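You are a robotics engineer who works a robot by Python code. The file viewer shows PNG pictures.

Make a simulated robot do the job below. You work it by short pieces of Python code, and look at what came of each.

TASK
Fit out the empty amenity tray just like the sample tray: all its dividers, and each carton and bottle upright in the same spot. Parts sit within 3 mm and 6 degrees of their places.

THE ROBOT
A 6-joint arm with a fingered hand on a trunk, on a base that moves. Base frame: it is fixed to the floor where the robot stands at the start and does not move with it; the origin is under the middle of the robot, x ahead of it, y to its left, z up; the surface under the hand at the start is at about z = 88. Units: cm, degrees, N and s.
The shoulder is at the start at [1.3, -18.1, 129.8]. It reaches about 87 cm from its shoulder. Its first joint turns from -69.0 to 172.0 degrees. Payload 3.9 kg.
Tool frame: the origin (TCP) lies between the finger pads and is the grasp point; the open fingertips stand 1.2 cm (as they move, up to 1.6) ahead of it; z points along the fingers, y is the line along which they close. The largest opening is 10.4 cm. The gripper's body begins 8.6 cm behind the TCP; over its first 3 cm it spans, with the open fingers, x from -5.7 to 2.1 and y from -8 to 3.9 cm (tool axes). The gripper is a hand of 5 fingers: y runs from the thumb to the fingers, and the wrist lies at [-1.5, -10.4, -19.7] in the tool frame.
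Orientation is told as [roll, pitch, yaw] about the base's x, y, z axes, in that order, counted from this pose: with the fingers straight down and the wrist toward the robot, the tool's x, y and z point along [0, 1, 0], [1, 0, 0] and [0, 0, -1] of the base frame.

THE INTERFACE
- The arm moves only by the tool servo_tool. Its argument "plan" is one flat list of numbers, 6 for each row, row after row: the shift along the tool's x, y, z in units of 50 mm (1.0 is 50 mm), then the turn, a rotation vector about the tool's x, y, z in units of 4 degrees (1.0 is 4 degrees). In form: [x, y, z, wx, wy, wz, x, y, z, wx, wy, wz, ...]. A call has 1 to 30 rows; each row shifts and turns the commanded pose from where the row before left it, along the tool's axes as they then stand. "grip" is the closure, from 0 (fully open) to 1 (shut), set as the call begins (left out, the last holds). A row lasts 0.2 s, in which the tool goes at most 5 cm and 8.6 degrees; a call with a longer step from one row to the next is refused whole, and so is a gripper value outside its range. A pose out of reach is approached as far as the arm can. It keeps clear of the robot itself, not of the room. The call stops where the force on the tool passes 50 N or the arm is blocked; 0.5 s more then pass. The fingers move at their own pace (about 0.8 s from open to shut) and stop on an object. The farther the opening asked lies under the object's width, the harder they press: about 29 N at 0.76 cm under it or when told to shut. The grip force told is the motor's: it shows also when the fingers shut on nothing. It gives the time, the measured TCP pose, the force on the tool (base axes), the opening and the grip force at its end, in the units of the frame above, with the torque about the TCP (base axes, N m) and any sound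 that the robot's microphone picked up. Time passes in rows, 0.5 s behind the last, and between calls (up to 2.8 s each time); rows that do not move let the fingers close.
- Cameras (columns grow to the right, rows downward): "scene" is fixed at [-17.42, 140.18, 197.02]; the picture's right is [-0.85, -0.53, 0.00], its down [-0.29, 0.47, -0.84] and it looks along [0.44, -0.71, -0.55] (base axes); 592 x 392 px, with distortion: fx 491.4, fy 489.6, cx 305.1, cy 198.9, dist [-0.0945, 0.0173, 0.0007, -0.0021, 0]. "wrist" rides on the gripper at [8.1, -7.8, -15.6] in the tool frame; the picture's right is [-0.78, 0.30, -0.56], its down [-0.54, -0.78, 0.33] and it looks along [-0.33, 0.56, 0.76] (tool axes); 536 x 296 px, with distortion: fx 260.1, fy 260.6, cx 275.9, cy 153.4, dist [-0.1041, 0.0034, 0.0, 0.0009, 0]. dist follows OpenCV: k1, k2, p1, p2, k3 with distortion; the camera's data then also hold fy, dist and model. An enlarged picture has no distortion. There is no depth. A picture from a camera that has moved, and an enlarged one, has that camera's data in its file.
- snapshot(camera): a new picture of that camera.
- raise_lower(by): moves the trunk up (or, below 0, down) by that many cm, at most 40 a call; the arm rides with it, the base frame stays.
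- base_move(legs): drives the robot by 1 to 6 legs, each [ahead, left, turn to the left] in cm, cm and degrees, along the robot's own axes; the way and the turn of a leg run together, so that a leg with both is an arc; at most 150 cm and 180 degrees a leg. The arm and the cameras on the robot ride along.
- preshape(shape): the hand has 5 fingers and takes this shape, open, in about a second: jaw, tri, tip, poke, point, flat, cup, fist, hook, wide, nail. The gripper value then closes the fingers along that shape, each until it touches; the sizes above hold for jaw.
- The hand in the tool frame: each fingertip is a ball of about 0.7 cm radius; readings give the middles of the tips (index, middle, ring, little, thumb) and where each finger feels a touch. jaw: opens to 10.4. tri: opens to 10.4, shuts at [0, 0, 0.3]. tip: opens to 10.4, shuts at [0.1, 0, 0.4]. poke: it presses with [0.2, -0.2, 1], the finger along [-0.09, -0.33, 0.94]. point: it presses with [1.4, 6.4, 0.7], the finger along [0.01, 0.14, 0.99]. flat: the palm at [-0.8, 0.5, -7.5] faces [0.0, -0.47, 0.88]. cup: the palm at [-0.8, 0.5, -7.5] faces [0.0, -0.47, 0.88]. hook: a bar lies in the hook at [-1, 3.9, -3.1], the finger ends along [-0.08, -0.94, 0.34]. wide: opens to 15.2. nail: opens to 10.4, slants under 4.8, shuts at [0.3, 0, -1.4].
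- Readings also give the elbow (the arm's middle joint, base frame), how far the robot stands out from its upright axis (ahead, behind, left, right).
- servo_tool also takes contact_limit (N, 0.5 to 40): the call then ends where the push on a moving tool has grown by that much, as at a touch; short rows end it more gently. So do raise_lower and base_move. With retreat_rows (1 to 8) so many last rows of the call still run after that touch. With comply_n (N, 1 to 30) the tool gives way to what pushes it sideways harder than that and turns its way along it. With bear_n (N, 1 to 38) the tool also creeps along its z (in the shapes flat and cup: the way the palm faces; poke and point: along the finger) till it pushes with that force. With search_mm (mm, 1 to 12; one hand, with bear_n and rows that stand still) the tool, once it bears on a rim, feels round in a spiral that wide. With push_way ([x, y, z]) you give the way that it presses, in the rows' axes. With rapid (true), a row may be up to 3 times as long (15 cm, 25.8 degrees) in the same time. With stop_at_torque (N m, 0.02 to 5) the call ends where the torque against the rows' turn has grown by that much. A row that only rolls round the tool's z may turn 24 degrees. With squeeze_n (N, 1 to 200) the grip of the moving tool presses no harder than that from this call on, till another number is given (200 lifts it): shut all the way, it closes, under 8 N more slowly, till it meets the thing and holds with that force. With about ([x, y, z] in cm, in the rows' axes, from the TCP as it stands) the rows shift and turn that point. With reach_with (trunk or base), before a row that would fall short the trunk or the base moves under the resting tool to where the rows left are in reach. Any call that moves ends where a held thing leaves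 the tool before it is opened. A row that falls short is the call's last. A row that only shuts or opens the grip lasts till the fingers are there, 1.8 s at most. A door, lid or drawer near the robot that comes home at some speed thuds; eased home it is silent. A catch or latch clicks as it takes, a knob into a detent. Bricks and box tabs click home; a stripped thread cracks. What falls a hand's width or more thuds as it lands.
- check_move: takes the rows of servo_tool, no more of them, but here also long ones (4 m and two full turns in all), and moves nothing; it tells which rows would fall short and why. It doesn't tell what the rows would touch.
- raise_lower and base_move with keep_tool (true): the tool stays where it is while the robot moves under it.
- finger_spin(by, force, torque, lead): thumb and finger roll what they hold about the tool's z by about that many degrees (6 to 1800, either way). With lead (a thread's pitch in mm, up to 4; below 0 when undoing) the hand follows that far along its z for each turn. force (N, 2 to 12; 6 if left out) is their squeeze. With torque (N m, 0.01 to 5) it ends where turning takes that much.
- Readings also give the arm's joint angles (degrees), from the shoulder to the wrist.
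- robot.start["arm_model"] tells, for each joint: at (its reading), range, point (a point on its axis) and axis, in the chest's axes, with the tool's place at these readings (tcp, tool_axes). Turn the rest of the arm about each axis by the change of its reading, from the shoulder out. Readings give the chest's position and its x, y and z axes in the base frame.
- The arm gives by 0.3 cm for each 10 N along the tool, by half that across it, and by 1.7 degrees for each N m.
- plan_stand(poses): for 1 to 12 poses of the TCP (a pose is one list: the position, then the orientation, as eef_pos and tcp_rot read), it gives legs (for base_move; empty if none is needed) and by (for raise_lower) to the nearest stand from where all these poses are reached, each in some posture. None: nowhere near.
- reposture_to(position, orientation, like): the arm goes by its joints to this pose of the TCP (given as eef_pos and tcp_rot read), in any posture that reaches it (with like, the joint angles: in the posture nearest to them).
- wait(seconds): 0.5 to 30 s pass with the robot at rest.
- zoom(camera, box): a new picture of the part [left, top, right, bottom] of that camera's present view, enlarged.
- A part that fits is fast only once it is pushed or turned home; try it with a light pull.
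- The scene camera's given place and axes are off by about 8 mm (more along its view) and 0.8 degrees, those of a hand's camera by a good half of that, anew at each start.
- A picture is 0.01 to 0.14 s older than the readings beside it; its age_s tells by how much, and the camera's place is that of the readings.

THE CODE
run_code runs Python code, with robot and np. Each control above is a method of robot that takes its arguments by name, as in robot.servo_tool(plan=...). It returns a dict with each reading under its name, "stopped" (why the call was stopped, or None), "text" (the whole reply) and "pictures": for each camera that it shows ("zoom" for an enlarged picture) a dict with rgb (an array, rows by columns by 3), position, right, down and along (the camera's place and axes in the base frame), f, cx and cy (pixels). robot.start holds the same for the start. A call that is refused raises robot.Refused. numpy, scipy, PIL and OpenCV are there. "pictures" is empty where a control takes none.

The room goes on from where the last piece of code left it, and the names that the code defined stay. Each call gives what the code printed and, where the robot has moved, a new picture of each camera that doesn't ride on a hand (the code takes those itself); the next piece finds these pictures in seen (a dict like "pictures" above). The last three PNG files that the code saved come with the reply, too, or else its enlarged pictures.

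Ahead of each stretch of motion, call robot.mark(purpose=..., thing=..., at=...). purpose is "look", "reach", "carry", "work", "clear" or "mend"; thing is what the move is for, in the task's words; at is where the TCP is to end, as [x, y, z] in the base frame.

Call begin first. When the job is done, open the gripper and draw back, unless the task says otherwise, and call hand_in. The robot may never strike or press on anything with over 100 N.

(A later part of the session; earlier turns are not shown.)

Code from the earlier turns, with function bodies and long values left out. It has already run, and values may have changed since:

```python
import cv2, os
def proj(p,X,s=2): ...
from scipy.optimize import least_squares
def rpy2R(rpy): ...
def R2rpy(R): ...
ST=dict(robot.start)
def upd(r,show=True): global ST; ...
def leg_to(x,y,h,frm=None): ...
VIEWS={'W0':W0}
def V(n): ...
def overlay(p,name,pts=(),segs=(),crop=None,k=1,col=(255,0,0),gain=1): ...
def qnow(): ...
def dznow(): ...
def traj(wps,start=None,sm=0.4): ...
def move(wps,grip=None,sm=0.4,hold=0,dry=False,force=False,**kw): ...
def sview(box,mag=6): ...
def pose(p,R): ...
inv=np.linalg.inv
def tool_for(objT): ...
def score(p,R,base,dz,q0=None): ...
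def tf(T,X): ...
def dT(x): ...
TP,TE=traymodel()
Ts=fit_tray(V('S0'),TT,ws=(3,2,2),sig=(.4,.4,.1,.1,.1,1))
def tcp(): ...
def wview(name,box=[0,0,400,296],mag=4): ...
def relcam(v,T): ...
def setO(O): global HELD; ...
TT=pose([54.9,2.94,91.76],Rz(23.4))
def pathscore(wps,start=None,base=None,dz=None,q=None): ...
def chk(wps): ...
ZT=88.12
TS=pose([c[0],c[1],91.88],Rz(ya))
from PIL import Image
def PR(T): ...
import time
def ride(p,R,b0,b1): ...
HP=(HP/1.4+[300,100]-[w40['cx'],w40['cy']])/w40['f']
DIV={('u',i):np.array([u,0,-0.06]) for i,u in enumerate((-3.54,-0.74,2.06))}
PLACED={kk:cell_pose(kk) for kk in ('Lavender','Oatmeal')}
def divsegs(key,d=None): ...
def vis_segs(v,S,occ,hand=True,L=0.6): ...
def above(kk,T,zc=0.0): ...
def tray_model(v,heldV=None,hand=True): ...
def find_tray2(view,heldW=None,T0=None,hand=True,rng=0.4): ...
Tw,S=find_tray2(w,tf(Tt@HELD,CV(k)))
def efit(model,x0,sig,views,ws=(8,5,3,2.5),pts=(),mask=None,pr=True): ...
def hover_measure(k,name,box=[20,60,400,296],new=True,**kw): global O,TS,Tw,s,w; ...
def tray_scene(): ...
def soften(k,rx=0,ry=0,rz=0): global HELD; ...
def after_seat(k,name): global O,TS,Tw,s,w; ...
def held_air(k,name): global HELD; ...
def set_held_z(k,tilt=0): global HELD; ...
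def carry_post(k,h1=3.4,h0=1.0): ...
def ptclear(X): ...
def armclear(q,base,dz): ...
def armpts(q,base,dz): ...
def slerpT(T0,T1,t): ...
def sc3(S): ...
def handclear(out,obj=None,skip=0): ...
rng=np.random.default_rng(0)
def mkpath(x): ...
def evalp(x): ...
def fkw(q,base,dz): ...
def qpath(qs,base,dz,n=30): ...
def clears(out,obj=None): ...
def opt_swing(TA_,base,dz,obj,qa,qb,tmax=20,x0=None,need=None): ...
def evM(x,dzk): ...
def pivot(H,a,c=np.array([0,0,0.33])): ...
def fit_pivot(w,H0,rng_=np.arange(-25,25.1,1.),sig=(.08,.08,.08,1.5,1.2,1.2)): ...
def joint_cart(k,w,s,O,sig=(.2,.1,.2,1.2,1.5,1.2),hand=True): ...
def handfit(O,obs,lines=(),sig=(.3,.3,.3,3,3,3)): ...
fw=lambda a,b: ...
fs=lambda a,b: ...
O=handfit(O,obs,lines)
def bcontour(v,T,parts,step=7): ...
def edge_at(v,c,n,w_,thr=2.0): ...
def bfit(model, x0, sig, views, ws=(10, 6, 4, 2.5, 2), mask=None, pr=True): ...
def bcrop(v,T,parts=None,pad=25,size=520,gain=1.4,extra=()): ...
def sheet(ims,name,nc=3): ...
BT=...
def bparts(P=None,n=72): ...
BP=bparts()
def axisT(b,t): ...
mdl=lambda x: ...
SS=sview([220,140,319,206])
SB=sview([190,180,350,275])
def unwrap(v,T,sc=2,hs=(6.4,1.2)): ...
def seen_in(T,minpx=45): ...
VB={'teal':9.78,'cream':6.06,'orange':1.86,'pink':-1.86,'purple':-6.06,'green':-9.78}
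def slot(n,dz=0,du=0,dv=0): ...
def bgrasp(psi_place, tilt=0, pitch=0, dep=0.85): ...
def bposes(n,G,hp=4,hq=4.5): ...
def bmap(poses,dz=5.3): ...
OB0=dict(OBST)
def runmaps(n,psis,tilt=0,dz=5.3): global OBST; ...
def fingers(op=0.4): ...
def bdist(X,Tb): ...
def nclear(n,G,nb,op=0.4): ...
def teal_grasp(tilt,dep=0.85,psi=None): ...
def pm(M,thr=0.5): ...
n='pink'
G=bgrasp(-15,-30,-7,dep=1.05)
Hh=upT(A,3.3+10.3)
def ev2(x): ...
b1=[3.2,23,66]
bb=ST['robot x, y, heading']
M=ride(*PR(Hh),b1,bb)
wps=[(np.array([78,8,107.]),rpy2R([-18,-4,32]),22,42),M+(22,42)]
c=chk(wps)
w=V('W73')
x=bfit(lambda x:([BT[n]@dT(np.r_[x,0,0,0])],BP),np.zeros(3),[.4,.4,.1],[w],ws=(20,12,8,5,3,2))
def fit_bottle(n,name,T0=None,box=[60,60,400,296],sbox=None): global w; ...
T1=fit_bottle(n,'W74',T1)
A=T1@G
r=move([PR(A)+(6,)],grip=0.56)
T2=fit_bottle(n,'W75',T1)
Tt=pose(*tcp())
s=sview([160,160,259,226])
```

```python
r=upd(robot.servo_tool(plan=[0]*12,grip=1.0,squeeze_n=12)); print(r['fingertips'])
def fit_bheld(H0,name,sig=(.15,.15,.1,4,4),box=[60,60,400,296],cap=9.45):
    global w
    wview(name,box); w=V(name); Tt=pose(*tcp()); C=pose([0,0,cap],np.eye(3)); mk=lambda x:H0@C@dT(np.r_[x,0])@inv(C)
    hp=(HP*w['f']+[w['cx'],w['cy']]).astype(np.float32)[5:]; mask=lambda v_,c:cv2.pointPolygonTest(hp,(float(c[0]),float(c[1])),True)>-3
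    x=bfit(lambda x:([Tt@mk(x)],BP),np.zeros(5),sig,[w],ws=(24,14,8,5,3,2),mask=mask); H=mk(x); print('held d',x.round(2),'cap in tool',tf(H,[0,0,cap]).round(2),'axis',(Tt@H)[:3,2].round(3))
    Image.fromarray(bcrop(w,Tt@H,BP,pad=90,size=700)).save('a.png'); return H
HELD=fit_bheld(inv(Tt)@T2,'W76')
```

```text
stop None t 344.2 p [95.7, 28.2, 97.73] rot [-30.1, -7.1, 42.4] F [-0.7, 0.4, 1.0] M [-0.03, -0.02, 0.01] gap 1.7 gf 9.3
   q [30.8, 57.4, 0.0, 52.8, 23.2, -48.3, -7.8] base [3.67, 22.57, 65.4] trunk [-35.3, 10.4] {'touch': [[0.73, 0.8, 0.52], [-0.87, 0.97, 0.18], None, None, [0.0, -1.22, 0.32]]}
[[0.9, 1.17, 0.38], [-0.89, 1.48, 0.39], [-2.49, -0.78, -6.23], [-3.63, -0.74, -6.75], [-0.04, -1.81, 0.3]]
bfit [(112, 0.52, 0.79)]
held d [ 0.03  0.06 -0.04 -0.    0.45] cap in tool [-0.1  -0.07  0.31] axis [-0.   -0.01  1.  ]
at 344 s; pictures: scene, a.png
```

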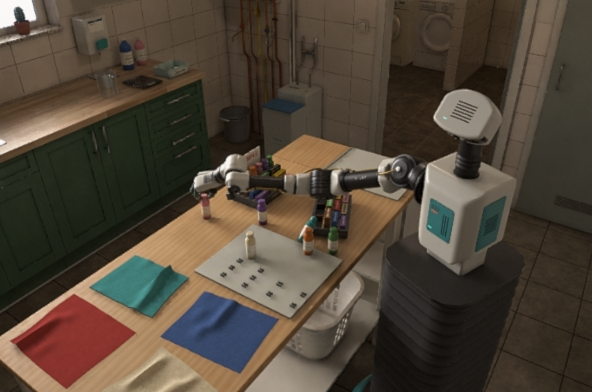

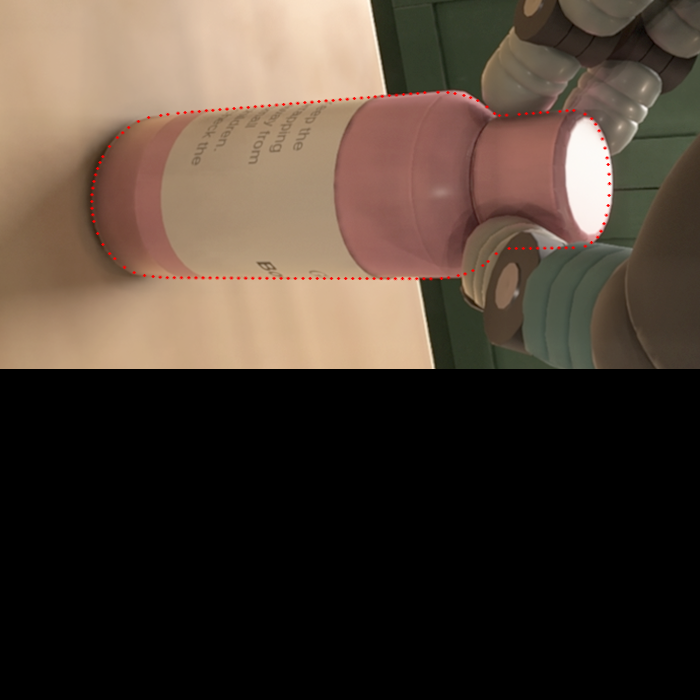

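```python
robot.mark(purpose="carry",thing="pink bottle",at=list(map(float,tool_for(TT@slot(n))[0])))
r=upd(robot.raise_lower(by=1.2)); print(r['fingertips'])
H_a=HELD.copy(); HELD=fit_bheld(HELD,'W77')
```

```text
stop None t 345.2 p [95.71, 28.17, 98.89] rot [-30.1, -7.1, 42.4] F [0.1, -0.1, -0.7] M [0.05, -0.01, -0.03] gap 1.6 gf 12.4
   q [30.7, 57.3, 0.0, 52.8, 23.1, -48.5, -7.8] base [3.67, 22.57, 65.4] trunk [-36.5, 9.2] {'touch': [[0.66, 0.76, 0.44], [-0.84, 0.99, 0.21], None, None, [0.0, -1.32, 0.43]]}
[[0.9, 1.17, 0.38], [-1.01, 1.39, 0.43], [-2.55, -0.45, -6.59], [-3.68, -0.66, -7.03], [0.0, -1.91, 0.3]]
bfit [(108, 0.57, 0.8)]
held d [ 0.01 -0.   -0.03  0.78  0.94] cap in tool [-0.08 -0.08  0.34] axis [-0.02 -0.02  1.  ]
at 345 s; pictures: scene, a.png
```

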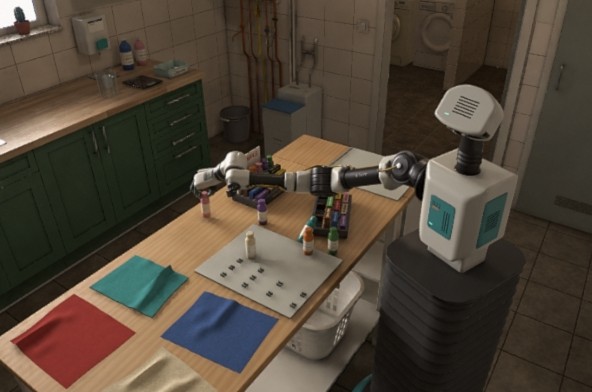

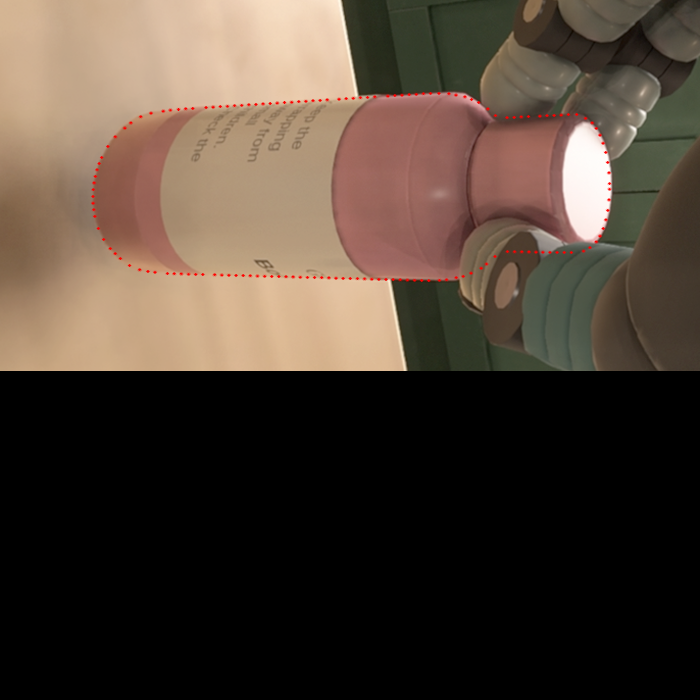

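```python
OB0.pop('pink',None); OBST=dict(OB0); OBST.pop('sign',None)
def bobj(H): return tf(H,np.array([[1.72*np.cos(t),1.72*np.sin(t),h] for t in np.arange(6)*np.pi/3 for h in (0,4)]))
objP=bobj(HELD); ST.pop('_T',None); p,R=tcp(); b0=ST['robot x, y, heading']; dzU=5.3; pU=p+[0,0,dzU-dznow()]; b1=[3.4,24,29.5]; qU=qnow()
Bh=[tool_for(TT@slot(n,dz=2.68+2.2,du=0.9))+(20,42),tool_for(TT@slot(n,dz=2.68+0.9))+(7,)]; print(Bh[1][0],R2rpy(Bh[1][1]))
def evc(x,mode):
    M=(x[:3],rpy2R(x[3:6])); q=qU; S=[]; out=traj([M+(20,42)],(pU,R))[1]
    for o in out[::2]+out[-1:]:
        s_,q=score(*o,b0,dzU,q); S.append(s_)
        if s_[0]<-50: return -9,None
    rd=[]
    if mode=='keep':
        for t in (.2,.4,.6,.8,1):
            b=np.array(b0)*(1-t)+np.array(b1)*t; s_,q=score(*M,b,dzU,q); S.append(s_)
            if s_[0]<-50: return -6+t,None
        M2=M
    else:
        rd=[ride(*M,b0,np.array(b0)*(1-t)+np.array(b1)*t) for t in np.linspace(0,1,14)]; M2=rd[-1]
    o2=traj(Bh,M2)[1]
    for o in o2[::2]+o2[-1:]:
        s_,q=score(*o,b1,dzU,q); S.append(s_)
        if s_[0]<-50: return -3,None
    S=np.array(S).min(0); al_=out+rd+o2; cl=clears(al_[:-5],objP).min(); P_=np.array([pU]+[o[0] for o in al_]); L=np.linalg.norm(np.diff(P_,axis=0),axis=1).sum()
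    return min(S[0]/8,S[1]/3.3,S[2]/4,cl/1.6,1)-0.01*(len(out)+len(o2))-0.004*L,(S.round(1),round(cl,1),len(out),len(o2),round(L))
SOL={}
for mode in ('keep','ride'):
    t0=time.time(); cand=[]
    while time.time()-t0<8:
        x=np.r_[rng.uniform(60,90),rng.uniform(15,50),rng.uniform(106,113),rng.uniform(-35,-25),rng.uniform(-12,-2),rng.uniform(0,50)]; x[3:5]=R2rpy(R)[:2]; cand.append((evc(x,mode),x))
    cand.sort(key=lambda c:-c[0][0]); (bs,bi),x2=cand[0]
    while time.time()-t0<18:
        x=x2+rng.normal(size=6)*[2,2,1,0,0,4]*rng.choice([.4,1]); e=evc(x,mode)
        if e[0]>bs: (bs,bi),x2=e,x
    print(mode,len(cand),bs,bi,x2.round(1)); SOL[mode]=x2
```

```text
[ 59.65   3.14 102.37] [-30.38  -5.59 -14.87]
keep 263 0.6190423414745748 (array([11.7,  3.9,  4.9]), np.float64(1.6), 8, 10, 50) [ 74.2  26.9 107.9 -30.1  -7.1   3.7]
ride 215 0.5155002896438056 (array([15.9,  4.8,  7.7]), np.float64(1.7), 7, 8, 84) [ 78.7  35.4 107.8 -30.1  -7.1  27.5]
at 345 s; pictures: none, as the robot has not moved
```

```python
xM=np.array([72.5,28.5,108.3,-30.1,-7.1,3.]); print(evc(xM,'keep'))
assert evc(xM,'keep')[0]>0.3
r=upd(robot.raise_lower(by=5.3-dznow()))
M=(xM[:3],rpy2R(xM[3:])); wps=[M+(20,42)]; c=chk(wps); print(c); assert c.startswith('every')
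r=move(wps)
r=upd(robot.base_move(legs=[leg_to(3.0,24,29.5)],keep_tool=True))
HELD=fit_bheld(HELD,'W78'); ST.pop('_T',None); objP=bobj(HELD)
Bh=[tool_for(TT@slot(n,dz=2.68+2.4,du=1.0))+(20,42),tool_for(TT@slot(n,dz=2.68+0.9,du=0.1))+(6,)]
c=chk(Bh); print(c,pathscore(Bh),clears(traj(Bh)[1],objP).round(1))
```

```text
(np.float64(0.5663603697802799), (array([7.7, 4.5, 4.5]), np.float64(2.8), 8, 11, 53))
stop None t 346.8 p [95.68, 28.14, 107.45] rot [-30.1, -7.1, 42.4] F [0.5, -0.2, -0.9] M [-0.02, 0.02, -0.01] gap 1.61 gf 11.9
   q [32.2, 55.9, 0.0, 50.5, 21.5, -48.1, -9.4] base [3.67, 22.57, 65.4] trunk [-45.3, 0.4] {'touch': [[0.71, 0.62, 0.48], [-0.78, 1.02, 0.17], None, None, [0.02, -1.33, 0.43]]}
every row is in reach
rows 8 min margin 8 at 7, max dq 15, lowest elbow [ 45.98  10.34 114.63] end q [   6.   51.  101.   -2. -107.   47.]
stop None t 349.5 p [72.62, 28.55, 108.89] rot [-30.1, -7.0, 3.0] F [-0.6, 0.0, -0.9] M [0.0, 0.03, 0.0] gap 1.56 gf 12.1
   q [7.8, 50.5, 0.0, 102.1, -2.5, -109.1, 46.1] base [3.67, 22.57, 65.4] trunk [-45.3, 0.4] {'touch': [[0.71, 0.72, 0.55], [-0.77, 1.05, 0.24], None, None, [-0.11, -1.26, 0.44]]}
   err [0.12 0.05 0.59] [-0.01  0.1   0.  ]
stop None t 355.0 p [72.62, 29.52, 108.7] rot [-29.8, -7.1, 3.2] F [-0.5, 0.1, -0.3] M [-0.01, 0.04, 0.01] gap 1.59 gf 11.6
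   q [46.4, -6.5, 0.0, 62.4, -49.2, -80.2, 18.1] base [2.91, 24.12, 30.5] trunk [-45.1, 0.6] {'touch': [[0.65, 0.68, 0.42], [-0.8, 0.99, 0.2], None, None, [-0.11, -1.32, 0.37]]}
bfit [(106, 0.52, 0.74)]
held d [-0.02 -0.17  0.2   4.08 -2.57] cap in tool [-0.06 -0.15  0.09] axis [-0.04  0.07  1.  ]
every row is in reach (array([14.2,  8.8,  5.3]), 11) [5.5 4.  2.9 4.4 6.8 5.3 3.3 2.6 1.7 1.  0.8]
at 355 s; pictures: scene, a.png
```

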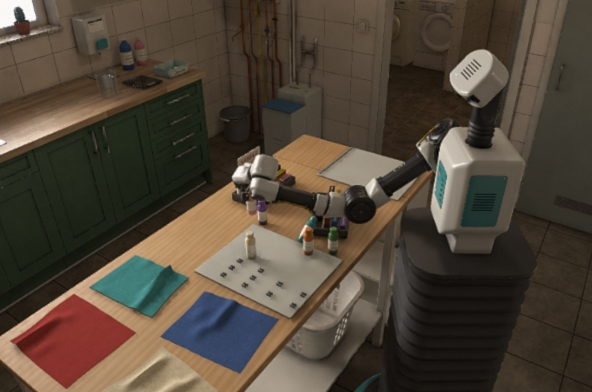

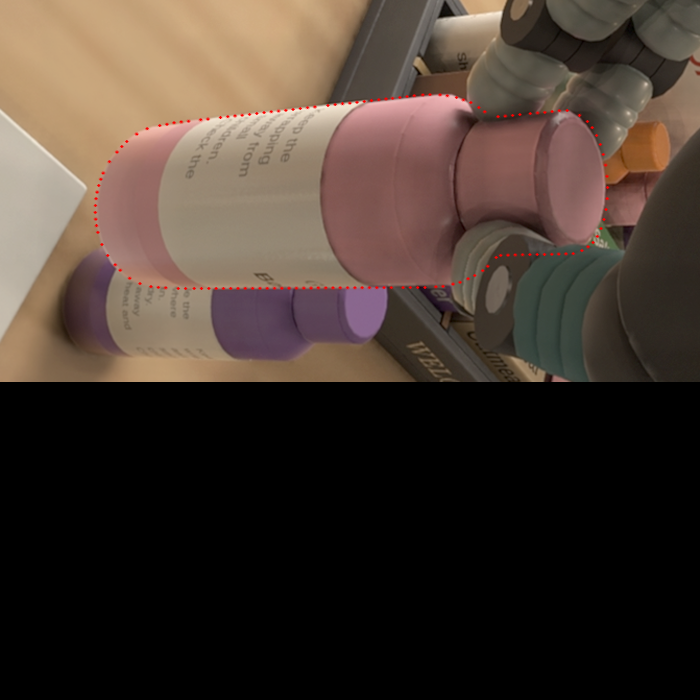

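```python
s=sview([215,160,314,226]); s['step']=4; s['wsc']=0.6; ST['_T']=pose(*VIEWS['W78']['tcp']); Tt=ST['_T']
sheet([bcrop(s,Tt@HELD,BP,pad=40,size=700),bcrop(s,Tt@H_a,BP,pad=40,size=700)],'b.png',2)
```

```text
at 355 s; pictures: b.png
```

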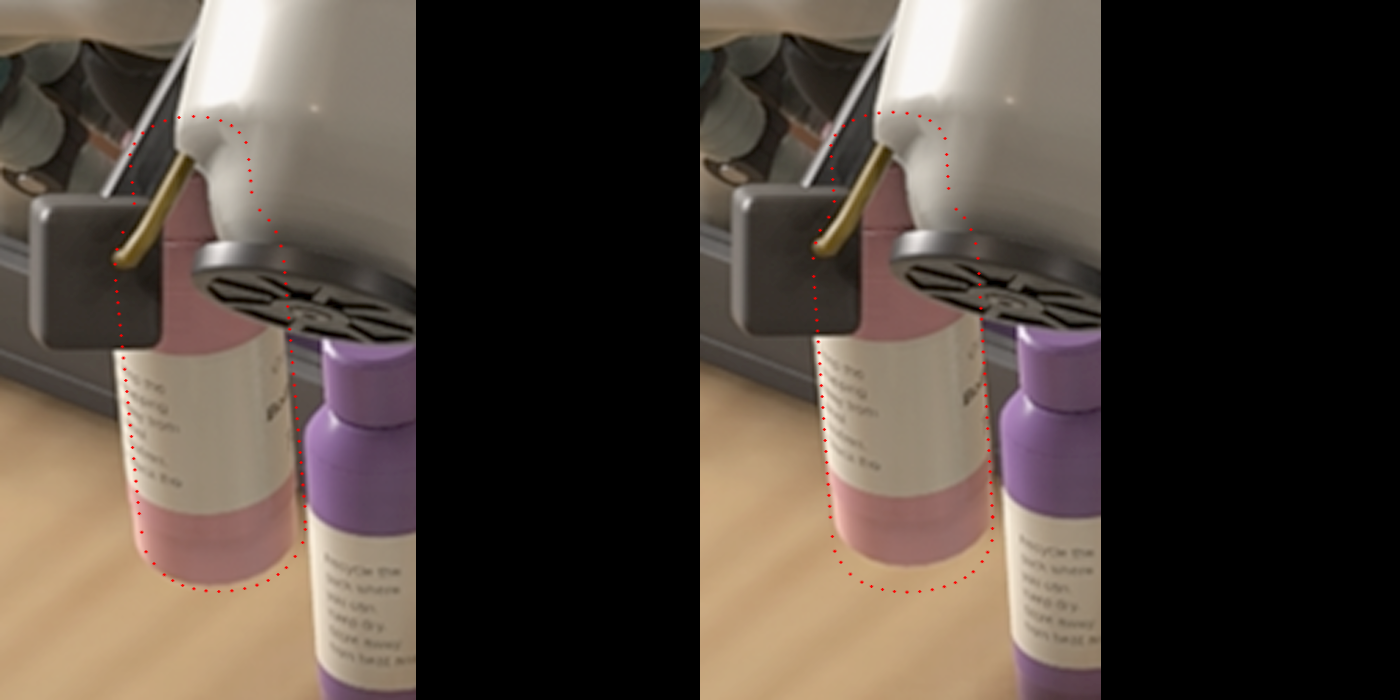

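```python
ST.pop('_T',None)
Bh=[tool_for(TT@slot(n,dz=2.68+2.6,du=1.3))+(20,42),tool_for(TT@slot(n,dz=2.68+0.9,du=0.3))+(6,)]
c=chk(Bh); print(c,pathscore(Bh),clears(traj(Bh)[1],objP).round(1)); assert c.startswith('every')
r=move(Bh)
wview('W79',[0,0,400,296]); w=V('W79'); s=tray_scene(); s['step']=4; s['wsc']=0.6; Tt=pose(*tcp())
overlay(w,'a.png',segs=[(tf(TT,TP)[i],tf(TT,TP)[j],(0,255,0)) for i,j in TE],pts=[c[:3] for c in tf(Tt@HELD,BP[0][:72:6])],gain=1.4,k=0.85)
overlay(relcam(s,Ts),'b.png',pts=list(tf(inv(TT)@Tt@HELD,BP[0][144:216:6])),gain=1.5,k=2)
```

```text
every row is in reach (array([14.2,  8.8,  5.3]), 11) [5.5 4.  2.8 4.4 6.9 5.3 3.4 2.6 1.8 1.  0.8]
rows 11 min margin 14 at 8, max dq 8, lowest elbow [ 25.92   0.39 105.62] end q [   7.   25.  109.  -21. -100.   32.]
stop None t 357.6 p [59.95, 3.03, 102.26] rot [-25.8, -5.1, -15.5] F [-0.8, 0.4, -0.9] M [-0.01, 0.02, -0.01] gap 1.59 gf 11.6
   q [7.7, 23.9, 0.0, 109.1, -22.9, -100.7, 30.5] base [2.91, 24.12, 30.5] trunk [-45.1, 0.6] {'touch': [[0.61, 0.7, 0.39], [-0.75, 1.0, 0.18], None, None, [-0.12, -1.35, 0.33]]}
   err [-0.03 -0.06  0.09] [-0.23  0.02 -0.21]
tray moved by (u,v,yaw) [-0.    0.03 -0.04]
at 358 s; pictures: scene, a.png, b.png
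```

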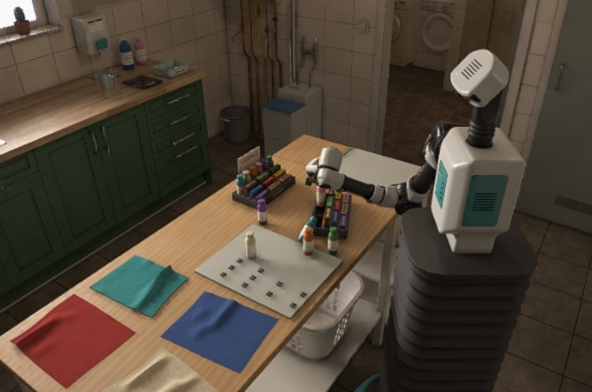

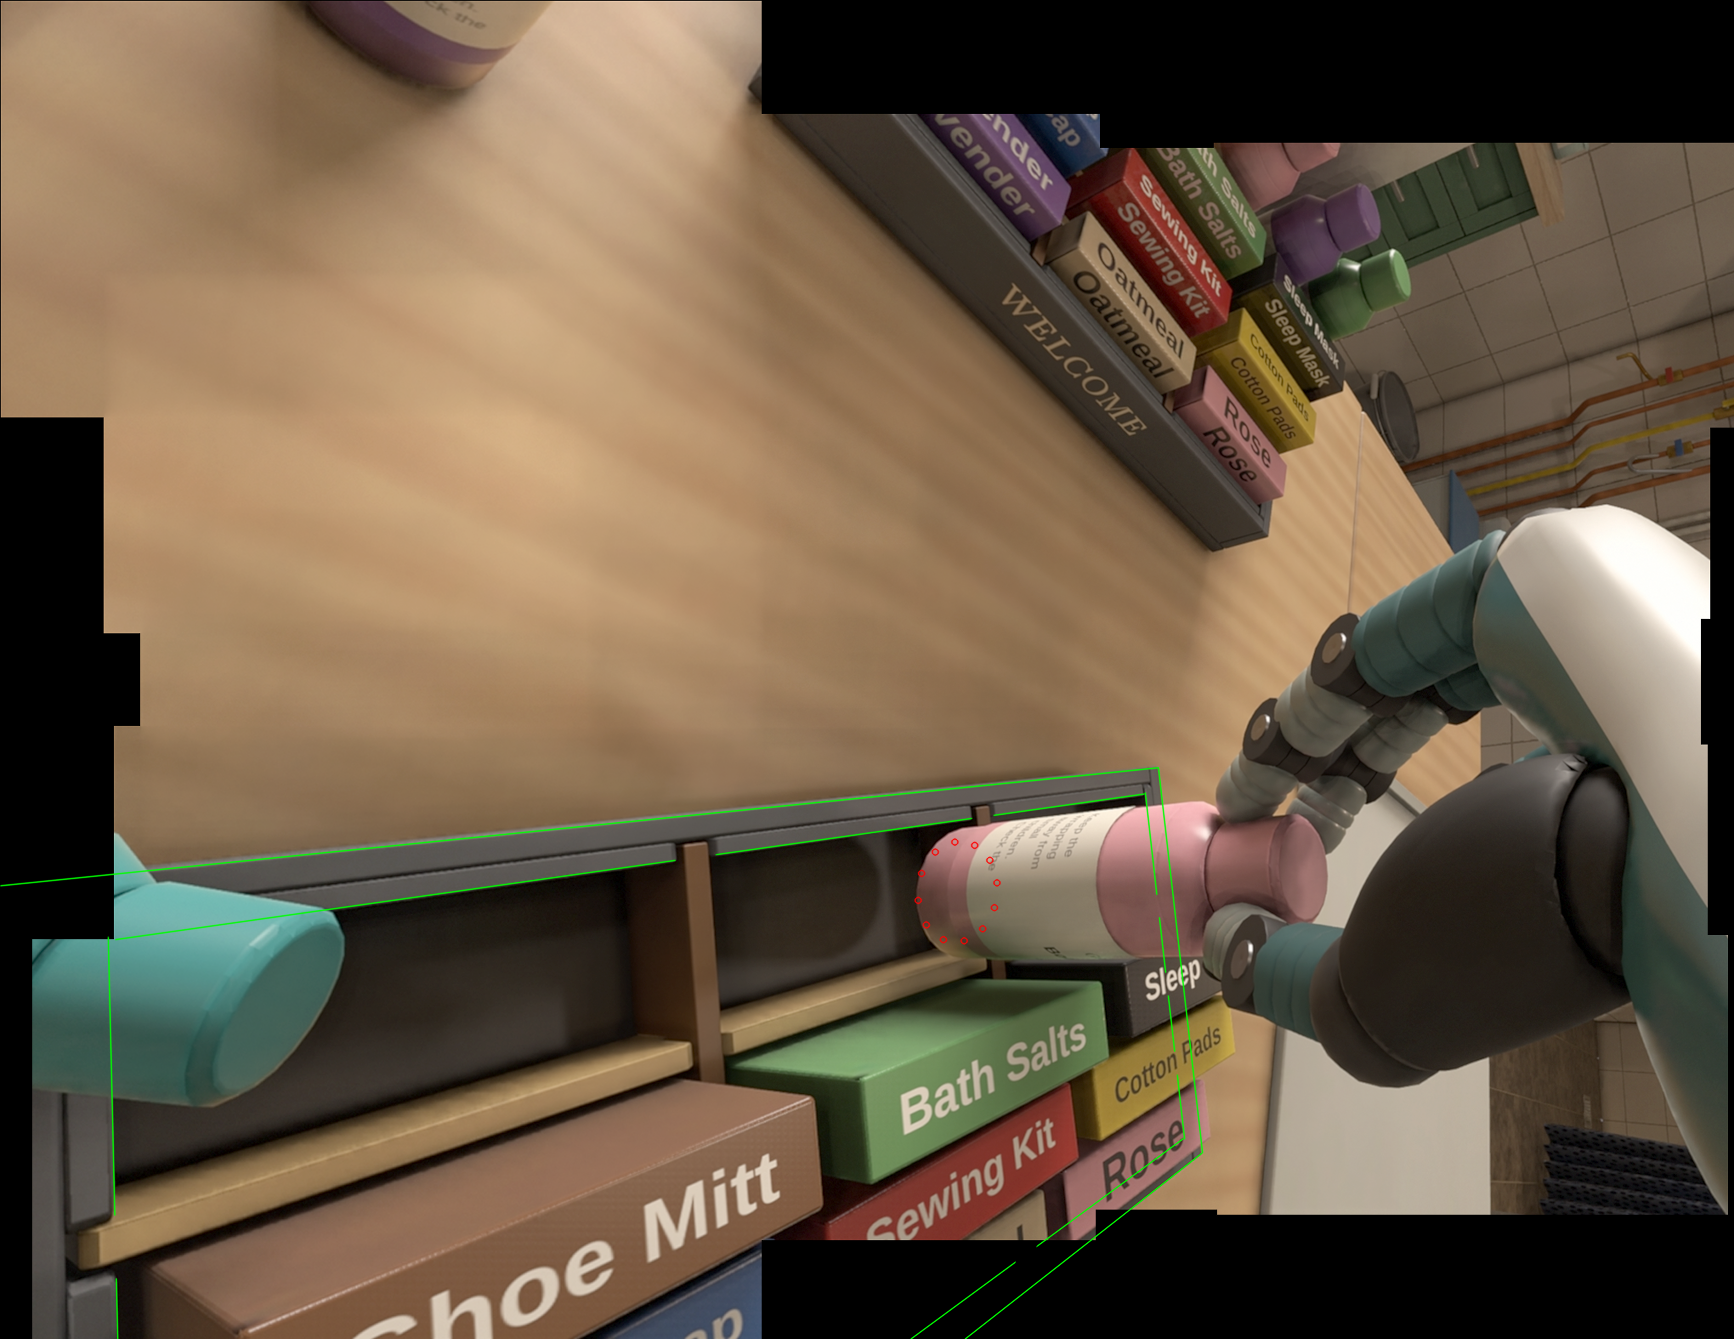

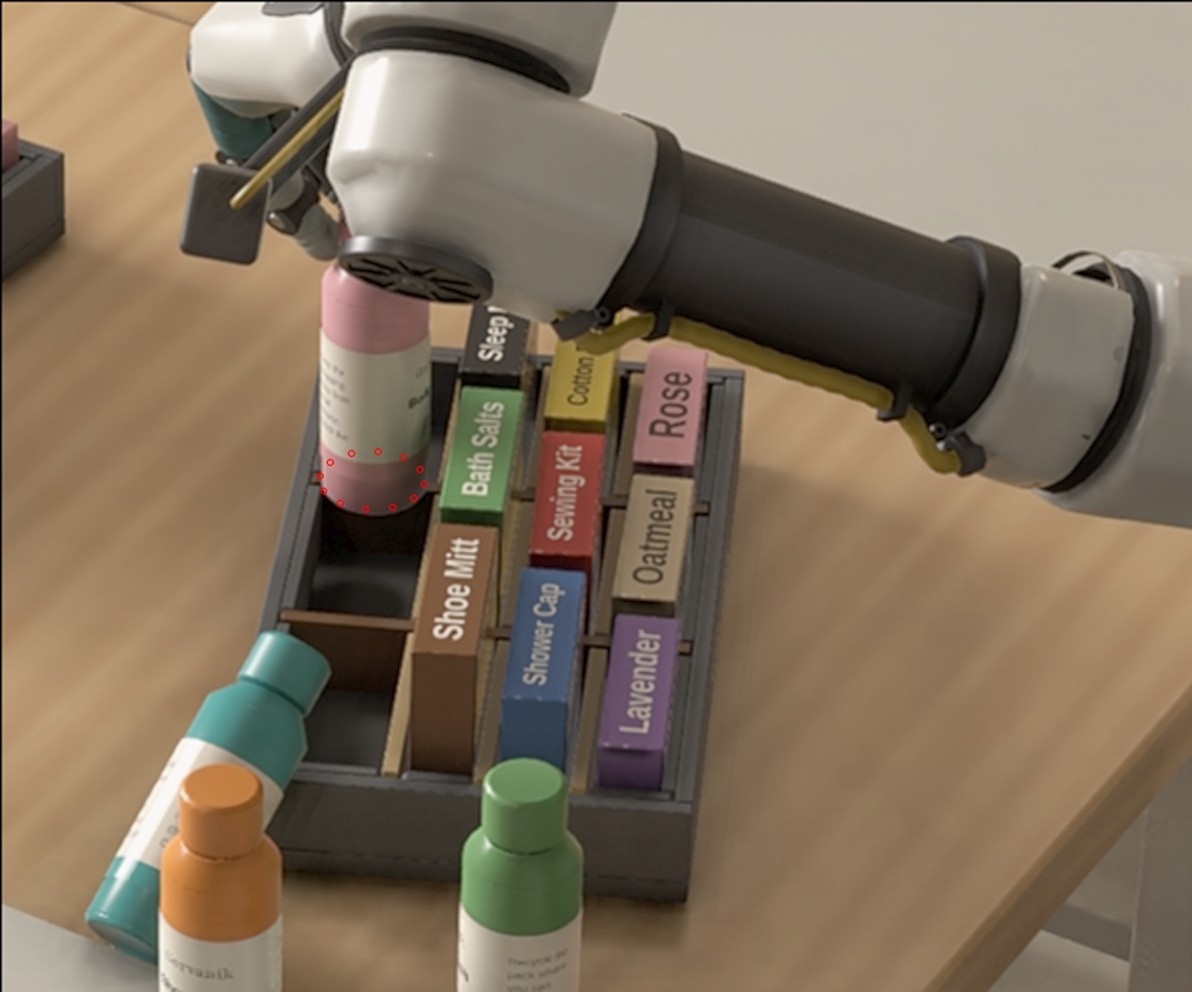

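```python
LAB=[2.1,6.3]
def larcs(v,T,hs,step=9):
    out=[]; c=tf(inv(T),v['position']); a0=np.arctan2(c[1],c[0]); half=np.arccos(1.73/np.hypot(c[0],c[1]))-0.35
    npx=max(5,int(v['f']*3.2/np.linalg.norm(c)/v.get('step',step)))
    for j,h in enumerate(hs):
        for a in a0+np.arcsin(np.linspace(-1,1,npx)*np.sin(half)):
            X=np.array([[1.73*np.cos(a+d),1.73*np.sin(a+d),h] for d in (0,0.02)]); u=proj(v,tf(T,X),1); t=u[1]-u[0]; t/=np.linalg.norm(t); out.append((j,X[0],u[0],np.array([-t[1],t[0]])))
    return out
def bfit2(model,x0,sig,views,ws=(10,6,4,2.5,2),mask=None,pr=True,lab=None,wl=1.0):
    x=np.array(x0,float); x0=x.copy(); sig=np.array(sig,float); rob=lambda r:np.sign(r)*np.sqrt(np.log1p(r*r)); lab=(lambda x:LAB) if lab is None else lab; P_=np.vstack(BP)
    for w_ in ws:
        Ts_=model(x); M=[]
        for v,T in zip(views,Ts_):
            ms=[]
            for i,a,b,s_,c,n_ in bcontour(v,T,BP,v.get('step',7)):
                if mask is not None and mask(v,c): continue
                q=edge_at(v,c,n_,w_*v.get('wsc',1))
                if q is not None: o=i*len(BP[0]); ms.append((P_[a+o]+(P_[b+o]-P_[a+o])*s_,q,n_,-1))
            for j,X,c,n_ in larcs(v,T,lab(x)):
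                if mask is not None and mask(v,c): continue
                q=edge_at(v,c,n_,w_*v.get('wsc',1),thr=4)
                if q is not None: ms.append((X,q,n_,j))
            M.append([np.array(z) for z in zip(*ms)] if ms else None)
        def re(x):
            out=[]; L_=lab(x)
            for v,T,m in zip(views,model(x),M):
                if m is None: continue
                X=m[0].copy()
                for j in (0,1): X[m[3]==j,2]=L_[j]
                out.append(((proj(v,tf(T,X),1)-m[1])*m[2]).sum(1))
            return out
        x=least_squares(lambda x:np.concatenate([0.6*rob(r/max(0.8,w_/4)) for r in re(x)]+[(x-x0)/sig]),x).x
    if pr: print('bfit',[(len(r),round(float(np.median(np.abs(r))),2),round(float((np.abs(r)<1.2).mean()),2)) for r in re(x)])
    return x
for nm_,T in (('W75',T2),('W74',T1),('W73',T1),('W62',BT['green'])):
    x=bfit2(lambda x:[pose(x[:3],np.eye(3))@T],[0,0,0,2.1,6.3],[.2,.2,.08,.2,.3],[V(nm_)],lab=lambda x:x[3:5],ws=(14,8,5,3,2)); print(nm_,x.round(2))
for b_ in ('cream','purple','green','orange'):
    x=bfit2(lambda x:[pose(x[:3],np.eye(3))@BT[b_]],[0,0,0,2.1,6.3],[.2,.2,.08,.2,.3],[SB],lab=lambda x:x[3:5],ws=(8,5,3,2)); print(b_,x.round(2))
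```

```text
bfit [(185, 0.49, 0.8)]
W75 [ 0.    0.   -0.    2.18  6.28]
bfit [(159, 0.58, 0.7)]
W74 [ 0.   -0.   -0.01  2.21  6.31]
bfit [(122, 0.46, 0.85)]
W73 [-0.03 -0.08  0.04  2.24  6.32]
bfit [(96, 0.49, 0.88)]
W62 [0.04 0.21 0.07 2.18 6.31]
bfit [(112, 0.32, 0.94)]
cream [ 0.13 -0.05  0.04  2.17  6.3 ]
bfit [(109, 0.34, 0.94)]
purple [ 0.11 -0.09  0.05  2.15  6.3 ]
bfit [(115, 0.38, 0.97)]
green [-0.04  0.08  0.01  2.11  6.27]
bfit [(120, 0.29, 0.98)]
orange [ 0.01 -0.01  0.03  2.16  6.32]
at 358 s; pictures: none, as the robot has not moved
```

```python
LAB=[2.18,6.3]; INB={}
def tray_model(v,heldV=None,hand=True):
    S=[(TP[i],TP[j]) for i,j in TE]+[tuple(x) for key in DIV for x in divsegs(key)]
    occ=[above(kk,T) for kk,T in PLACED.items()]+([heldV] if heldV is not None else [])
    occ+=[tf(T,BP[0][::9][BP[0][::9,2]>2.6]) for T in INB.values()]+[tf(T,BP[1][::9]) for T in INB.values()]
    if 'teal' in OB0: occ+=[tf(inv(TT)@BT['teal'],P_[::9]) for P_ in BP]
    occ=[o for o in occ if ((o-v['position'])@v['along']).min()>1]
    return vis_segs(v,np.array(S),occ,hand)
def bottle_measure(n,name,box=[0,0,400,296],new=True,seated=False,sig=(.12,.12,.12,3,3)):
    global w,s,Tw,O,TS,HELD
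    if new: wview(name,box); w=V(name); s=tray_scene()
    Tt=pose(*tcp()); Tw,TS=find_tray2(w,tf(Tt@HELD,np.vstack(BP)[::7])); O0=inv(Tw)@Tt@HELD
    vs=[relcam(w,Tw),relcam(s,Ts)]; vs[1]['step']=4; vs[1]['wsc']=0.5; C=pose([0,0,9.45],np.eye(3)); mk=lambda x:O0@C@dT(np.r_[x,0])@inv(C)
    for i,v_ in enumerate(vs):
        dist=np.linalg.norm((O0[:3,3]-v_['position'])[:2]); P_=[]
        for T in INB.values():
            if np.linalg.norm((T[:3,3]-v_['position'])[:2])<dist: P_+=[cv2.convexHull(proj(v_,tf(T,Q_[::5]),1).astype(np.float32)) for Q_ in BP]
        for kk,T in PLACED.items():
            X=above(kk,T)
            if v_['position'][0]<1.5 and ((X-v_['position'])@v_['along']).min()>1: P_.append(cv2.convexHull(proj(v_,X,1).astype(np.float32)))
        if i==0: P_.append((HP*w['f']+[w['cx'],w['cy']]).astype(np.float32)[5:])
        v_['occ']=P_; v_['mg']=5 if i==0 else 2
    mask=lambda v_,c:any(cv2.pointPolygonTest(P_,(float(c[0]),float(c[1])),True)>-v_['mg'] for P_ in v_['occ'])
    x=bfit2(lambda x:[mk(x)]*2,np.zeros(5),sig,vs,ws=(16,10,6,4,2.5,2),mask=mask); O=mk(x); c0=np.array([4.25,VB[n],0])
    print('dx',x.round(2),'| bottom',(O[:3,3]-c0).round(2),'cap',(tf(O,[0,0,9.45])-c0).round(2),'tilt',round(np.degrees(np.arccos(O[2,2])),1),'label',round(np.degrees(np.arctan2(O[1,0],O[0,0]))%360-180,1)); setO(O); print('cap in tool',tf(HELD,[0,0,9.45]).round(2))
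    ex=[(tf(inv(O),a),tf(inv(O),b),(0,255,0)) for a,b in TS]
    sheet([bcrop(vs[0],O,BP,pad=170,size=800,extra=ex),bcrop(vs[1],O,BP,pad=40,size=800)],'a.png',2)
bottle_measure(n,'W79',new=False)
# sample spots
SS['step']=4; SS['wsc']=0.5; TSm=pose([87.9,0.9,91.76],np.eye(3))
x=efit(lambda x:(tf(TSm@dT(x),TP),[(0,1),(20,21)]),np.zeros(6),(.4,.4,.05,.01,.01,2),[SS],ws=(8,5,3,2)); print(x.round(2)); TSm=TSm@dT(x)
for b_ in VB:
    T=TSm@slot(b_); x=bfit(lambda x:([pose(np.r_[x,0],np.eye(3))@T],BP),np.zeros(2),[.3,.3],[SS],ws=(5,3,2),pr=False,mask=lambda v_,c:c[1]>proj(SS,tf(T,[0,0,7.6]),1)[0][1]); print(b_,x.round(2))
```

```text
tray 3.83 [54.93  2.83 91.53] [-0.06 -0.07 23.38] 23
bfit [(130, 0.86, 0.74), (89, 0.74, 0.66)]
dx [ 0.02  0.08 -0.1   0.68 -0.26] | bottom [ 0.02 -0.21  1.12] cap [ 0.1  -0.08 10.57] tilt 0.9 label -0.2
cap in tool [-0.09 -0.12  0.21]
fit [(76, 0.08, 1.0)] []
[ 0.21 -0.04  0.   -0.   -0.   -1.44]
teal [ 0.12 -0.29]
cream [ 0.11 -0.24]
orange [ 0.07 -0.31]
pink [ 0.08 -0.27]
purple [ 0.12 -0.29]
green [ 0.1  -0.25]
at 358 s; pictures: a.png
```

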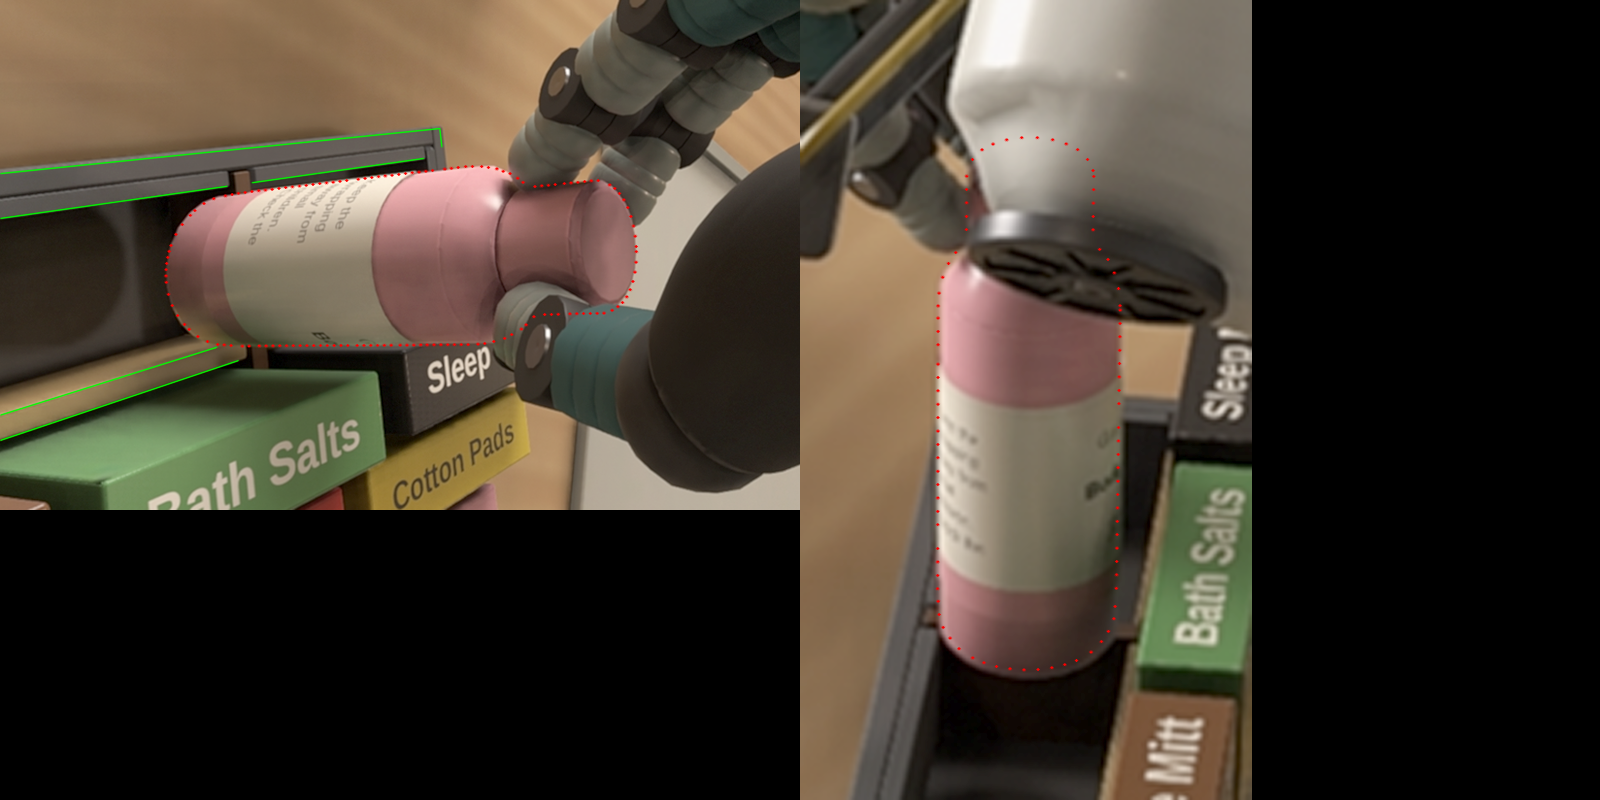

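```python
import inspect
print(n, tcp(), HELD, Tw)
```

```text
pink (array([ 59.82,   2.92, 102.27]), array([[ 0.28,  0.96, -0.04],
       [ 0.86, -0.27, -0.44],
       [-0.43,  0.09, -0.9 ]])) [[-0.6  -0.69 -0.42  3.87]
 [-0.78  0.62  0.08 -0.92]
 [ 0.2   0.38 -0.9   8.75]
 [ 0.    0.    0.    1.  ]] [[ 0.92 -0.4  -0.   54.93]
 [ 0.4   0.92  0.    2.83]
 [ 0.   -0.    1.   91.53]
 [ 0.    0.    0.    1.  ]]
at 358 s; pictures: none, as the robot has not moved
```

```python
n='pink'
w1=tool_for(Tw@slot(n,dz=3.1,dv=-0.02)); w2=tool_for(Tw@slot(n,dz=-0.1,dv=-0.04))
print(tcp()[0],w1[0],w2[0],R2rpy(w1[1]))
robot.mark(purpose="carry",thing="pink bottle",at=list(map(float,w2[0])))
r=move([(w1[0],w1[1],3),(w2[0],w2[1],3)],sm=0.2,contact_limit=3.5)
print(r['text'][:600])
bottle_measure(n,'W80')
```

```text
[ 59.82   2.92 102.27] [ 59.71   2.93 101.57] [59.72  2.91 98.37] [-24.87  -4.93 -15.39]
rows 8 min margin 15 at 0, max dq 2, lowest elbow [ 24.1    0.05 104.99] end q [  3.  24. 106. -22. -94.  36.]
stop stopped in row 4: the force on the tool changed by as much as was asked; the commanded pose now lies on the row's line, as far along as the tool got t 359.0 p [59.9, 2.99, 101.25] rot [-25.0, -5.0, -15.0] F [0.3, 0.6, 0.4] M [0.0, -0.02, -0.02] gap 1.58 gf 12.1
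   q [6.4, 24.3, 0.0, 109.0, -21.8, -99.1, 32.0] base [2.91, 24.12, 30.5] trunk [-45.1, 0.6] {'touch': [[0.73, 0.68, 0.41], [-0.65, 1.04, 0.21], None, None, [0.0, -1.29, 0.39]]}
   err [0.18 0.08 2.88] [-0.14 -0.03  0.38]
clock: 359.0
eef_pos: [59.9, 2.99, 101.25]
tcp_rot: [-25.0, -5.0, -15.0]
contact_force: [0.3, 0.6, 0.4]
moment: [0.0, -0.02, -0.02]
finger_gap: 1.58
grasp_force: 12.1
shape: tri
fingertips: [[0.96, 1.05, 0.46], [-0.91, 1.28, 0.36], [-2.55, -0.45, -6.59], [-3.73, -0.52, -6.95], [-0.01, -1.78, 0.34]]
touch: [[0.73, 0.68, 0.41], [-0.65, 1.04, 0.21], -, -, [0.0, -1.29, 0.39]]
joint angles: [6.4, 24.3, 0.0, 109.0, -21.8, -99.1, 32.0]
elbow: [25.49, 0.45, 105.12]
joints allow a turn about the tool's z of: [60.0, -120.0]
trunk travel left (down, up): [-45.1, 0.6]
robot x, y, heading: [2.91, 24.12, 30
tray moved by (u,v,yaw) [ 0.    0.04 -0.02]
tray 3.84 [54.87  2.84 91.46] [-0.04 -0.07 23.35] 23
bfit [(124, 0.74, 0.74), (95, 0.92, 0.68)]
dx [ 0.    0.06 -0.07  1.55  0.27] | bottom [ 0.18 -0.51  0.1 ] cap [ 0.14 -0.22  9.54] tilt 1.7 label 0.3
cap in tool [-0.1  -0.09  0.3 ]
at 359 s; pictures: scene, a.png
```

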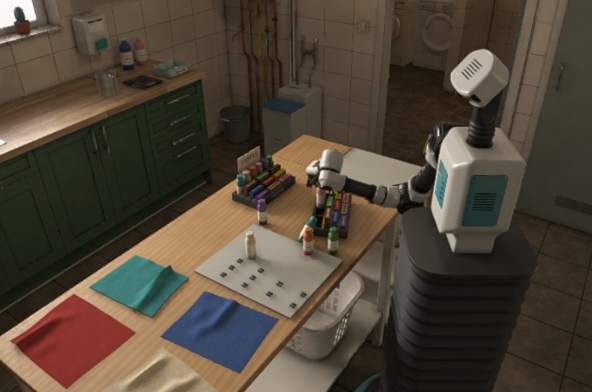

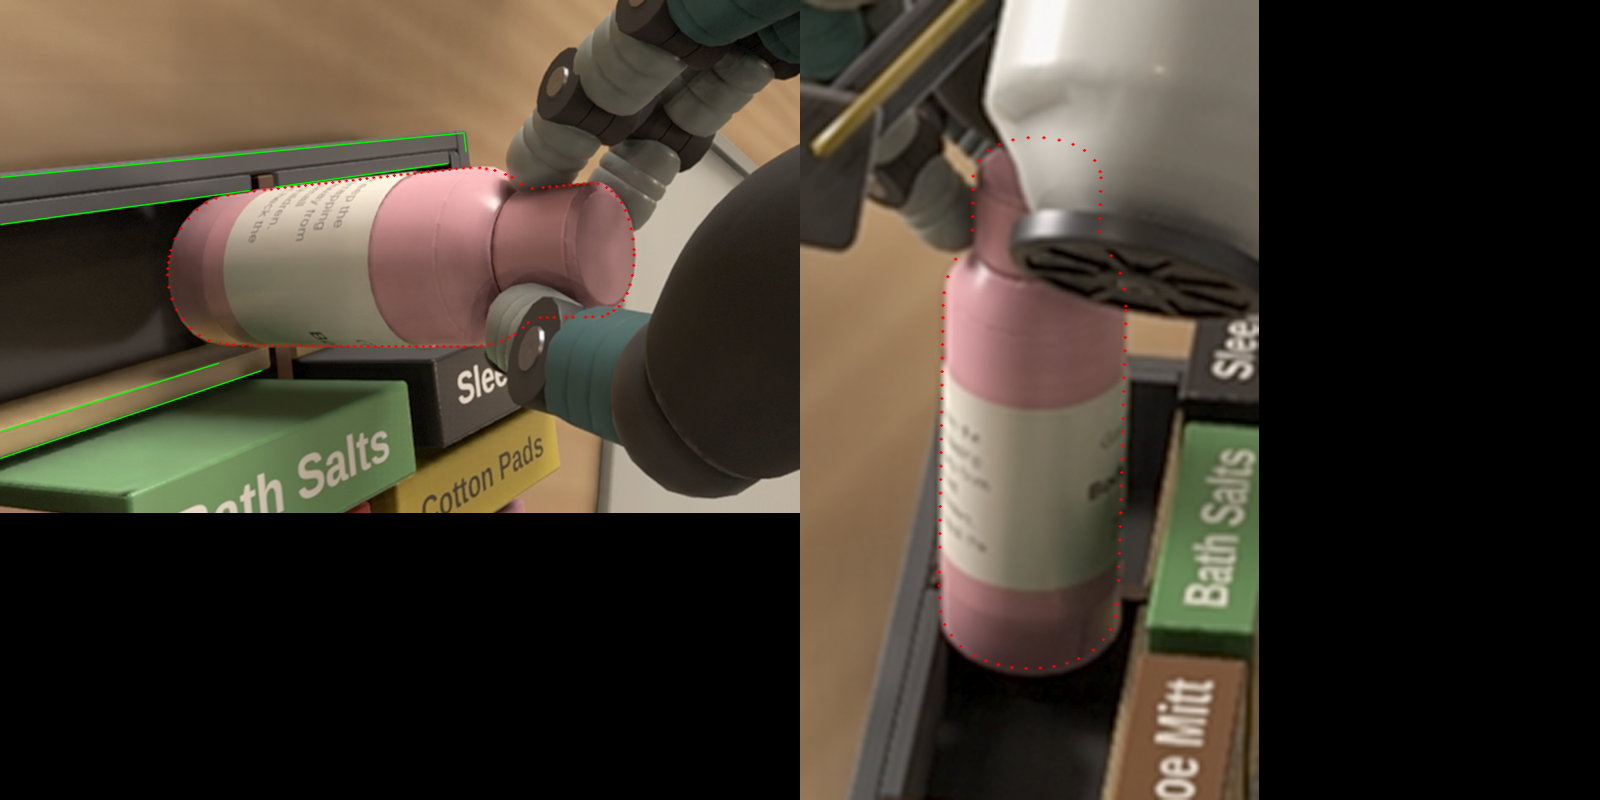

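```python
print(r['text'])
z=robot.zoom(camera='wrist',box=[90,110,230,230]); Image.fromarray((255*(z['pictures']['zoom']['rgb']/255.)**(1/1.6)).astype(np.uint8)).save('a.png')
z2=robot.zoom(camera='scene',box=[305,180,345,220]); Image.fromarray((255*(z2['pictures']['zoom']['rgb']/255.)**(1/1.6)).astype(np.uint8)).save('b.png')
```

```text
clock: 359.0
eef_pos: [59.9, 2.99, 101.25]
tcp_rot: [-25.0, -5.0, -15.0]
contact_force: [0.3, 0.6, 0.4]
moment: [0.0, -0.02, -0.02]
finger_gap: 1.58
grasp_force: 12.1
shape: tri
fingertips: [[0.96, 1.05, 0.46], [-0.91, 1.28, 0.36], [-2.55, -0.45, -6.59], [-3.73, -0.52, -6.95], [-0.01, -1.78, 0.34]]
touch: [[0.73, 0.68, 0.41], [-0.65, 1.04, 0.21], -, -, [0.0, -1.29, 0.39]]
joint angles: [6.4, 24.3, 0.0, 109.0, -21.8, -99.1, 32.0]
elbow: [25.49, 0.45, 105.12]
joints allow a turn about the tool's z of: [60.0, -120.0]
trunk travel left (down, up): [-45.1, 0.6]
robot x, y, heading: [2.91, 24.12, 30.5]
stands out: [44.5, 31.8, 29.5, 51.0]
chest position: [0.73, 22.17, 134.76]
chest axes: [[0.8619, 0.507, -0.0008], [-0.507, 0.8619, 0.0033], [0.0024, -0.0024, 1.0]]
stopped in row 4: the force on the tool changed by as much as was asked; the commanded pose now lies on the row's line, as far along as the tool got
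at 359 s; pictures: a.png, b.png
```

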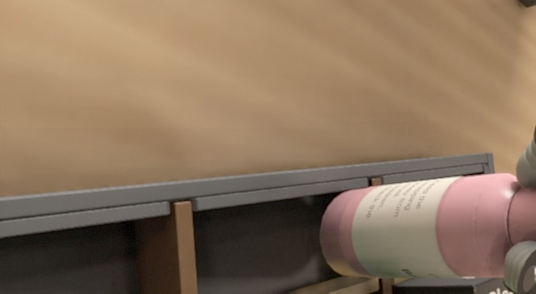

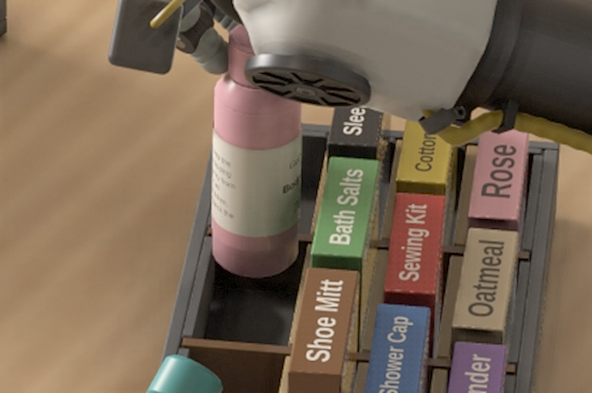

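```python
p,R=tcp(); print(p,R2rpy(R))
w1=tool_for(Tw@slot(n,dz=3.05,dv=0.3)); w2=tool_for(Tw@slot(n,dz=2.0,dv=0.3)); w3=tool_for(Tw@slot(n,dz=0.7,dv=0.12))
print(w1[0],w3[0],R2rpy(w1[1]))
robot.mark(purpose="mend",thing="pink bottle",at=list(map(float,w3[0])))
r=move([(p+[0,0,0.3],R,3),(w1[0],w1[1],1.5,8),(w2[0],w2[1],2.5),(w3[0],w3[1],2.5)],sm=0.2,contact_limit=3.5)
bottle_measure(n,'W81')
```

```text
[ 59.83   2.86 101.25] [-25.02  -4.99 -15.12]
[ 59.5    3.28 101.53] [59.58  3.11 99.18] [-23.82  -3.73 -15.5 ]
rows 9 min margin 15 at 2, max dq 2, lowest elbow [ 24.65  -0.27 105.3 ] end q [  4.  25. 107. -19. -97.  35.]
stop None t 361.1 p [59.33, 3.18, 99.16] rot [-23.7, -3.8, -15.6] F [-0.2, 0.2, -0.3] M [0.02, 0.01, -0.05] gap 1.57 gf 11.9
   q [4.9, 23.5, 0.0, 107.6, -21.0, -97.3, 34.2] base [2.91, 24.12, 30.5] trunk [-45.1, 0.6] {'touch': [[0.72, 0.68, 0.33], [-0.77, 0.96, 0.13], None, None, [0.0, -1.3, 0.27]]}
   err [-0.25  0.07 -0.02] [ 0.1 -0.1 -0.1]
tray moved by (u,v,yaw) [0.   0.06 0.03]
tray 3.74 [54.94  3.16 91.83] [ 0.02 -0.09 23.41] 21
bfit [(119, 0.56, 0.76), (95, 0.52, 0.92)]
dx [-0.04 -0.16  0.15  0.99 -0.  ] | bottom [-0.21  0.02 -2.16] cap [-0.22  0.19  7.29] tilt 1.0 label -0.2
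cap in tool [-0.03 -0.15  0.1 ]
at 361 s; pictures: scene, a.png
```

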